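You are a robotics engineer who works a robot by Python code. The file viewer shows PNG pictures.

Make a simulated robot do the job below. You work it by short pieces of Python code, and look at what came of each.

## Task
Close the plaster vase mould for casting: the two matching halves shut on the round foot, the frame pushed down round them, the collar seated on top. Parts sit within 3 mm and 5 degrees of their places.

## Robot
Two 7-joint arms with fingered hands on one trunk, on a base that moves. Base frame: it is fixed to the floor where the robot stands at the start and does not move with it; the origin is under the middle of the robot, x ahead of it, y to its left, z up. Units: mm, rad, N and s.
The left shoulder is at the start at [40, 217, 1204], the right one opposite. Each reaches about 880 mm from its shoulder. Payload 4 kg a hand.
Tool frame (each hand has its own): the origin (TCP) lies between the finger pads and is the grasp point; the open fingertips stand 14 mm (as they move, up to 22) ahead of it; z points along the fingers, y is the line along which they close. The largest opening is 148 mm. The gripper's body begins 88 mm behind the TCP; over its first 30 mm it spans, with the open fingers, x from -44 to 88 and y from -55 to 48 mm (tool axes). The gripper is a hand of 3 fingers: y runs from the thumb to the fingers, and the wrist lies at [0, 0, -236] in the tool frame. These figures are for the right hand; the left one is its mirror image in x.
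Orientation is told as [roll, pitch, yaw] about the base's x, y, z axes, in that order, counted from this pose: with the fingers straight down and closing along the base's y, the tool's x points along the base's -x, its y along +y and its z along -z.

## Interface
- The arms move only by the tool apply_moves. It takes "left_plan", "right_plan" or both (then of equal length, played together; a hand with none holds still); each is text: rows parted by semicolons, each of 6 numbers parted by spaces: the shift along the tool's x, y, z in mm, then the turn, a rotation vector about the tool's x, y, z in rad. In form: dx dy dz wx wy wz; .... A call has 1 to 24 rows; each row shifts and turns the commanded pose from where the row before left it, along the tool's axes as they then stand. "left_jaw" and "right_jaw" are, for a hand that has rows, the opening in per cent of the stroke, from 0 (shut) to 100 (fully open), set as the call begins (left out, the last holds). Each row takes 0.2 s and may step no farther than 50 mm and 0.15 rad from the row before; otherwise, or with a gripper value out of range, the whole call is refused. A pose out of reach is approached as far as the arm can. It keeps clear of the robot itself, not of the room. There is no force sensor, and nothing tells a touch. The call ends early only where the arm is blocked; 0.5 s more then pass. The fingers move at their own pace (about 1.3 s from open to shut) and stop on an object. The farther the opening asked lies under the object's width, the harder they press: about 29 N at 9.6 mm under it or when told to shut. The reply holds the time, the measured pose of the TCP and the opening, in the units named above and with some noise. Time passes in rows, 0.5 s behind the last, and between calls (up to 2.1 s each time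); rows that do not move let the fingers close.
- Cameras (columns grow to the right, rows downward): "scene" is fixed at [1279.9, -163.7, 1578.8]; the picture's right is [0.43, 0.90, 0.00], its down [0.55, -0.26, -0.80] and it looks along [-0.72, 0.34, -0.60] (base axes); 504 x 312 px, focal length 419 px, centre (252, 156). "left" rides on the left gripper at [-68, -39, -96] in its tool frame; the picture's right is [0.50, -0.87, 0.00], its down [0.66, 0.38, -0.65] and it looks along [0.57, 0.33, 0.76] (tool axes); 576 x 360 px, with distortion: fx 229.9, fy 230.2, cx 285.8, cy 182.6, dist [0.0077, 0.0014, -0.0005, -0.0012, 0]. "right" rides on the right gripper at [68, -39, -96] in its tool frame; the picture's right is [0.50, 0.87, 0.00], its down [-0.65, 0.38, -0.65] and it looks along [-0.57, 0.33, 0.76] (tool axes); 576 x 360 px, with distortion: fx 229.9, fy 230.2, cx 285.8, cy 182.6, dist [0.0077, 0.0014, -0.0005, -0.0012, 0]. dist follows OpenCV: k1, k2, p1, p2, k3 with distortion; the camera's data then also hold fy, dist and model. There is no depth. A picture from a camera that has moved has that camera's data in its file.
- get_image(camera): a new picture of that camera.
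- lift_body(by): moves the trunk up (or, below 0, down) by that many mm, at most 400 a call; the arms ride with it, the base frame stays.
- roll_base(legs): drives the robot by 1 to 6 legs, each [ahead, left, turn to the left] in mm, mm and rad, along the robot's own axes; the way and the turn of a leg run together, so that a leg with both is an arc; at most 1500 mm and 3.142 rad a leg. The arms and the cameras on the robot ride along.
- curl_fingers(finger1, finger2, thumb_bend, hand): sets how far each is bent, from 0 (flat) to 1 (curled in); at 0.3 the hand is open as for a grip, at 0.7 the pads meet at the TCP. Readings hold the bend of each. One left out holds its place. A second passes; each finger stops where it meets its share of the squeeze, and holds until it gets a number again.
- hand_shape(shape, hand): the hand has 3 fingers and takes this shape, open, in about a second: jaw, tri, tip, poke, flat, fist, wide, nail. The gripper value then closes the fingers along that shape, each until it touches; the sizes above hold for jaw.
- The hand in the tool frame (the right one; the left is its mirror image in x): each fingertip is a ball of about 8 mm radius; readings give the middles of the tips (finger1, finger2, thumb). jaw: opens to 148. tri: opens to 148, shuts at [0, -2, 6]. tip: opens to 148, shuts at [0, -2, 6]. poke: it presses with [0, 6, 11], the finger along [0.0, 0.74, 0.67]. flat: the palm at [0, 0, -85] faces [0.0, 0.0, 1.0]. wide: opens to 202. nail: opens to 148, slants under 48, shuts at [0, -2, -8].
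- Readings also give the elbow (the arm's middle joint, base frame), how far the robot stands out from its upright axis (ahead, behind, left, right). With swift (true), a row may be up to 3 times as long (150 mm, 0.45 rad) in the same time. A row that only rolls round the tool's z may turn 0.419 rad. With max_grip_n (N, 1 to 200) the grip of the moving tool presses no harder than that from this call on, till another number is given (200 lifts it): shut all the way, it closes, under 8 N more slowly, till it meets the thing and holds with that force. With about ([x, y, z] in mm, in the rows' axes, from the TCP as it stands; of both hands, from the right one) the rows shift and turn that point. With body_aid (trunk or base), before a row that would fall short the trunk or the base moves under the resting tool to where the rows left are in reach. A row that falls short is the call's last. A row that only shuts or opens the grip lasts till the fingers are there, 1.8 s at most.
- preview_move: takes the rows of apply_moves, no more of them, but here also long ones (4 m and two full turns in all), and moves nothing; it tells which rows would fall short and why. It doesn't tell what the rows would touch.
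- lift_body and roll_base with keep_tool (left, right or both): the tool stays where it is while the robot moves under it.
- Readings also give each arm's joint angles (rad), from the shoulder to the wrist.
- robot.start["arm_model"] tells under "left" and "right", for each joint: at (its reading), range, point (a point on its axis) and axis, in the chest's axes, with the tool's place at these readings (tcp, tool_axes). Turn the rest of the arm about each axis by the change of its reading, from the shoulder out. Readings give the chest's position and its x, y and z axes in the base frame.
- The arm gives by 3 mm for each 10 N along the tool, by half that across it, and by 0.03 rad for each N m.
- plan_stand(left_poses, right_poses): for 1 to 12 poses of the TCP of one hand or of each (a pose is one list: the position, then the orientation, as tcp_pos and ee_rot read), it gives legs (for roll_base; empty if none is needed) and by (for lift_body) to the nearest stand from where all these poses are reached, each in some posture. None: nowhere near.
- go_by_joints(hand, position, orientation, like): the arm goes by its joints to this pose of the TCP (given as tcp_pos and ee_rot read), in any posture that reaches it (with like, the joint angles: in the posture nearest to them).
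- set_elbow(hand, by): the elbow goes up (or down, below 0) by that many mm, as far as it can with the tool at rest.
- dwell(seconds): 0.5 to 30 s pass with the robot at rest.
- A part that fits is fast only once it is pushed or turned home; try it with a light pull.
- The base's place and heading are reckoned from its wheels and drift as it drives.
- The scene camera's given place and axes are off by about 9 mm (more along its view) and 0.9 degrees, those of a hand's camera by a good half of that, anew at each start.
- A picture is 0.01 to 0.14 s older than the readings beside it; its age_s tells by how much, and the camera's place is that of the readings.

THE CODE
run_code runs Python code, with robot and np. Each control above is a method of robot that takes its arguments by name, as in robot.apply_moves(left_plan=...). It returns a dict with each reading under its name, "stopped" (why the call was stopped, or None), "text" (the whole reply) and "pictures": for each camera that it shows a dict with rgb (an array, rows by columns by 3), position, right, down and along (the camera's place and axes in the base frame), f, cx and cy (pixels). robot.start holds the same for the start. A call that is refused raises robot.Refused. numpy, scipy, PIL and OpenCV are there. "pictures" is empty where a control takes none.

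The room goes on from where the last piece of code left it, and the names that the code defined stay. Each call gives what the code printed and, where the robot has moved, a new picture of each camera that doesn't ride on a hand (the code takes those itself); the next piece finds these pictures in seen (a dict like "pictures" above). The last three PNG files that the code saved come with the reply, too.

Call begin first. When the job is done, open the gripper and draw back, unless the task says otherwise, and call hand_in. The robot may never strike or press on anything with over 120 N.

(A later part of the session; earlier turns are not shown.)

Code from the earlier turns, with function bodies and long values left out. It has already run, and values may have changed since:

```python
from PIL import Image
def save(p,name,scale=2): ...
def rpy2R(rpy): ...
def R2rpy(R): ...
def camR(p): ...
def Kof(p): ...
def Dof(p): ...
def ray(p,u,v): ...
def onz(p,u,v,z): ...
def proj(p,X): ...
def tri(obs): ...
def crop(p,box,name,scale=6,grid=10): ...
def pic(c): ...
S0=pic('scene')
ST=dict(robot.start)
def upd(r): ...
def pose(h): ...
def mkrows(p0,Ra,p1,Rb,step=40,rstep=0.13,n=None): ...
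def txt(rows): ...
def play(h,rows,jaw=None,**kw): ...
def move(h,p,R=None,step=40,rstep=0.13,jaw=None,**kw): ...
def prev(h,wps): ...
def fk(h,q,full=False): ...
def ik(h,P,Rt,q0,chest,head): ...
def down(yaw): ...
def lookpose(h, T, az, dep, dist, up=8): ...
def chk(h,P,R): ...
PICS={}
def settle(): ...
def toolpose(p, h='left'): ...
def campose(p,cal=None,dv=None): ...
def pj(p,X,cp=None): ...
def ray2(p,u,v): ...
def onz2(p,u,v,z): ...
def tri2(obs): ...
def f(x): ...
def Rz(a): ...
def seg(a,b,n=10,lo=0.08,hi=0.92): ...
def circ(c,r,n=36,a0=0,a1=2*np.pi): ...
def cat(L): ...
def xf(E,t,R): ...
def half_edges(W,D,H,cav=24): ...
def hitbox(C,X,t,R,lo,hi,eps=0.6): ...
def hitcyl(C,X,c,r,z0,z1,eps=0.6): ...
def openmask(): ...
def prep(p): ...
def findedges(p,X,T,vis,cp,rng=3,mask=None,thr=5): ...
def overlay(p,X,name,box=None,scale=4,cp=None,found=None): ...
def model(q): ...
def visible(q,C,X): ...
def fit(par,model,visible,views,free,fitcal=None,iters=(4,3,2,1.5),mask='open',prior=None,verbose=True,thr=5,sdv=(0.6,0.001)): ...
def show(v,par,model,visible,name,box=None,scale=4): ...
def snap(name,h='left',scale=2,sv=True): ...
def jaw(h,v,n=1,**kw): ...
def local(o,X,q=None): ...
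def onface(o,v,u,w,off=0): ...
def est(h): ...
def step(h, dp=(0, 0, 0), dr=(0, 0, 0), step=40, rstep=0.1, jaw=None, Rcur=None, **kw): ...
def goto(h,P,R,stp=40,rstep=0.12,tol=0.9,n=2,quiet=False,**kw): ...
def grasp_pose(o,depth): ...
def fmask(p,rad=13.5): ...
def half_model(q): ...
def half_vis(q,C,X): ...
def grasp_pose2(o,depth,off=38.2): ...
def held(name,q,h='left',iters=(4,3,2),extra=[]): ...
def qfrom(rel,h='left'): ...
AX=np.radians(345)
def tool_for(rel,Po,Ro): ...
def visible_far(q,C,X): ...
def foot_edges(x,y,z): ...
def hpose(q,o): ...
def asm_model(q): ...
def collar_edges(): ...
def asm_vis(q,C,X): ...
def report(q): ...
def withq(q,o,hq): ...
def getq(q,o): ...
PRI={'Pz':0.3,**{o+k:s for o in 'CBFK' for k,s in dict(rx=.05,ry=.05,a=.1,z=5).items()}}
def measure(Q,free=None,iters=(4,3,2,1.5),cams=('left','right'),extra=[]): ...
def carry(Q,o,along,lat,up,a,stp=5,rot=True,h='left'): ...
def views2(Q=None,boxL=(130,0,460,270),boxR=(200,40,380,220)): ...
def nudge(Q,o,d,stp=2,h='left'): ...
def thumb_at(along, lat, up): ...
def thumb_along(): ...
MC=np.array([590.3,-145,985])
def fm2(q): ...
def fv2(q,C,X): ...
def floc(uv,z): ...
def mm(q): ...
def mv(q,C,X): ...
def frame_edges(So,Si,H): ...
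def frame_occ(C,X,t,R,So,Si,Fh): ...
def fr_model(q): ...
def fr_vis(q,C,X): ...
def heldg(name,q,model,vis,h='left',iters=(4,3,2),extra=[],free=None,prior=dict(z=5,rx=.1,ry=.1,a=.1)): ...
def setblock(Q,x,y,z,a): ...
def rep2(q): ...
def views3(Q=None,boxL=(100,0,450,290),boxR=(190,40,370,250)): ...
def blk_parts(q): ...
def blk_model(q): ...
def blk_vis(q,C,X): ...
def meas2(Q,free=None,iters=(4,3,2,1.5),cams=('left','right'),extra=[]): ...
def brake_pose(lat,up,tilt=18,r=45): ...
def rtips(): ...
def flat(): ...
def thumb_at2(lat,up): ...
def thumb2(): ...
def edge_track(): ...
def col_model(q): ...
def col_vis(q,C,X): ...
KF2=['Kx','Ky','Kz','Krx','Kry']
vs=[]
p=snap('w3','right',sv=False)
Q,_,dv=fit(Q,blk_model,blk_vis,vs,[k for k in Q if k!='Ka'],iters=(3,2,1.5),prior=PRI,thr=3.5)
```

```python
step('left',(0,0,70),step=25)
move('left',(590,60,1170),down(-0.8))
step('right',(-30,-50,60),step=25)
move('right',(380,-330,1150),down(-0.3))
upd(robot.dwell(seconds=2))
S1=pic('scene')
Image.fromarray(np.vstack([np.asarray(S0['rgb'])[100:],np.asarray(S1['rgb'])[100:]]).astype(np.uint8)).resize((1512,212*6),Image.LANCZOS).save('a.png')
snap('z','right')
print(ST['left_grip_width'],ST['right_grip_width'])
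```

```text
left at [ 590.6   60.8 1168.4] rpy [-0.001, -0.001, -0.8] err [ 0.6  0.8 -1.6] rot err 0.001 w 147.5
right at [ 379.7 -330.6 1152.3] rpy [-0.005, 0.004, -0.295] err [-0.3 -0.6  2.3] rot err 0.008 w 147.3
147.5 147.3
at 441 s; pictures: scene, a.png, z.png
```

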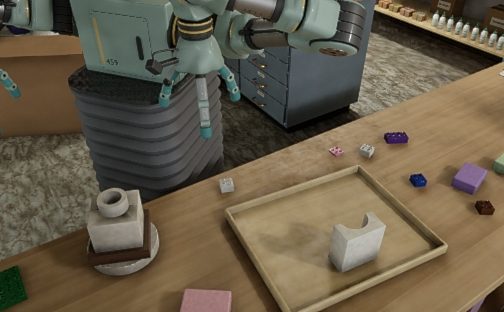

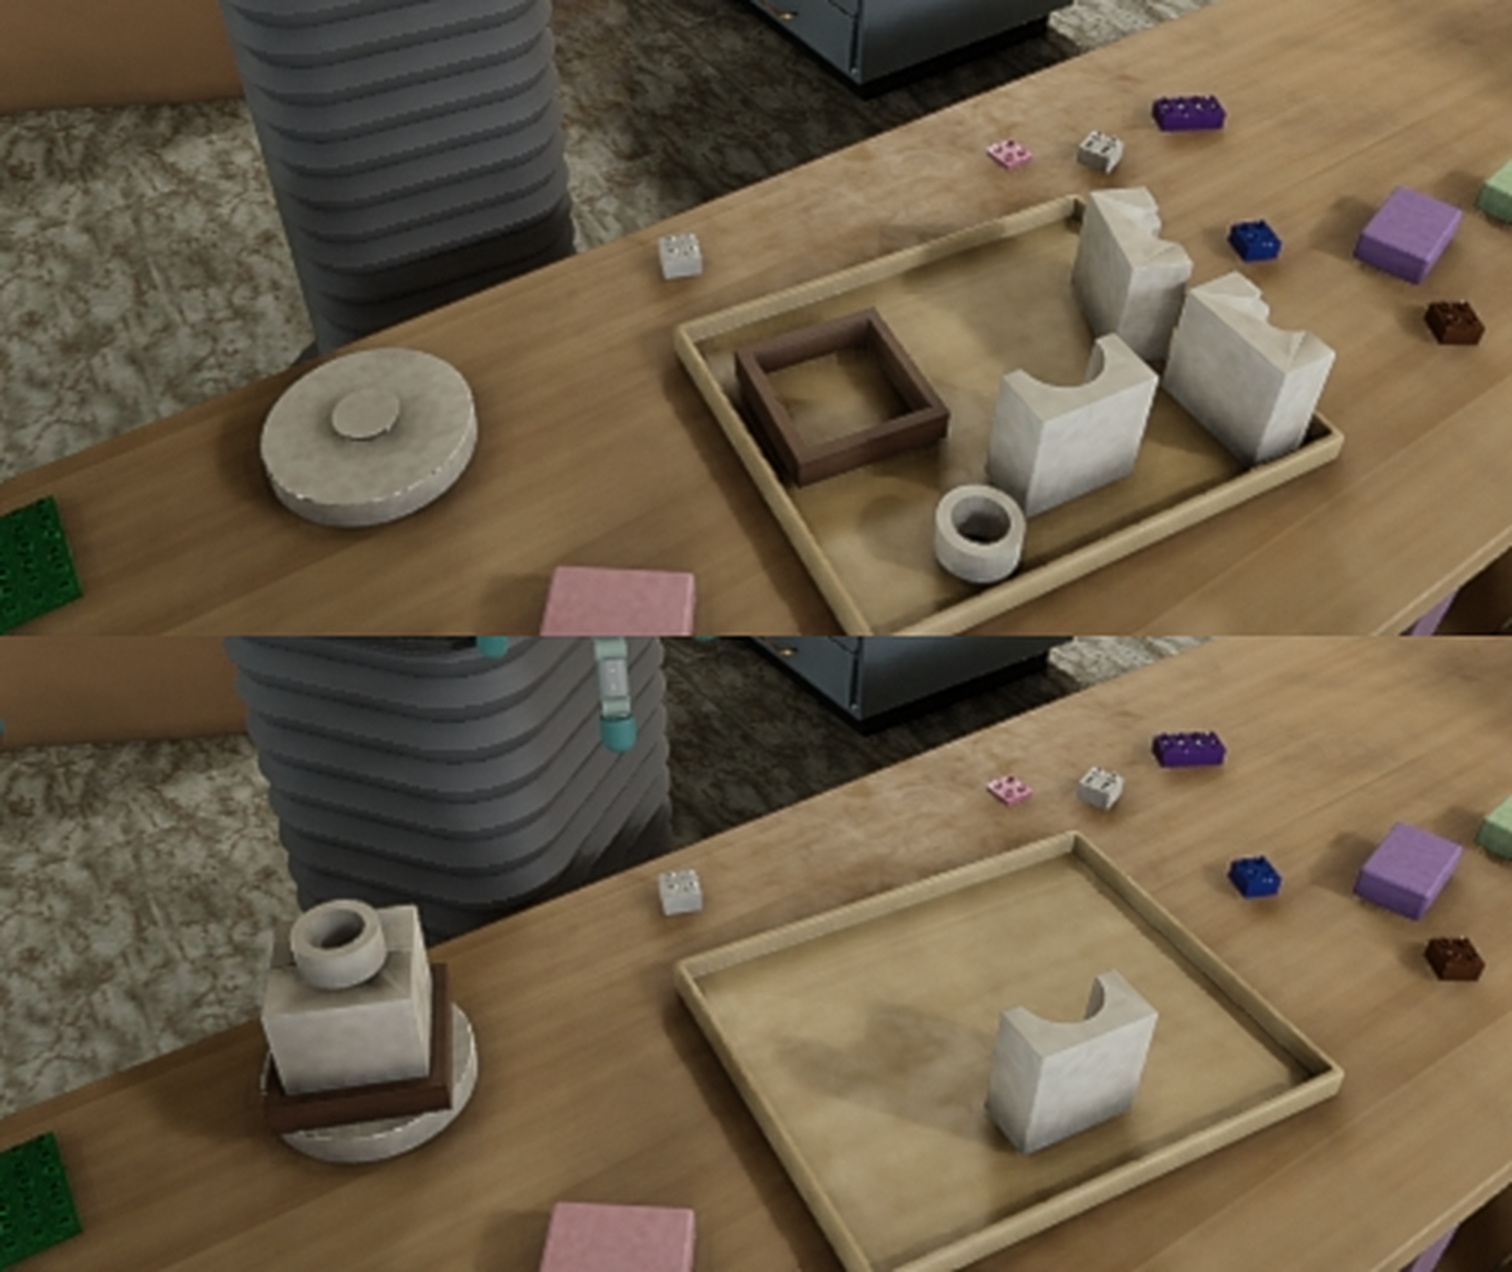

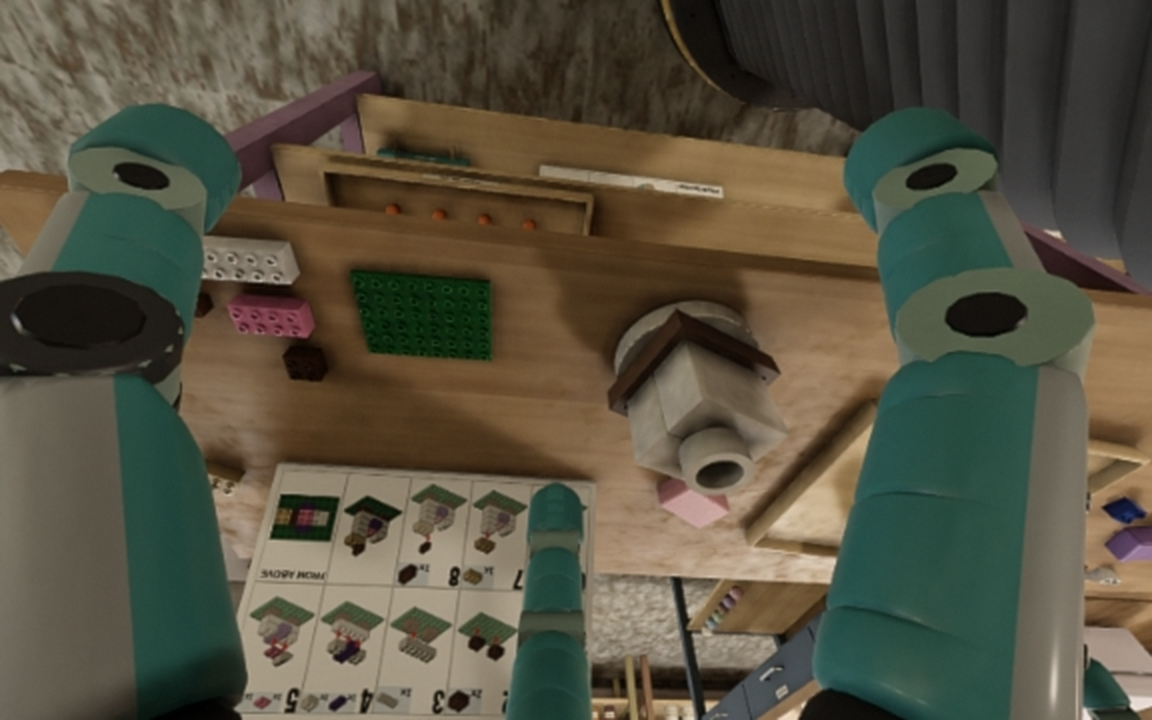

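Request:
hand_in()

```text
Handed in.
```

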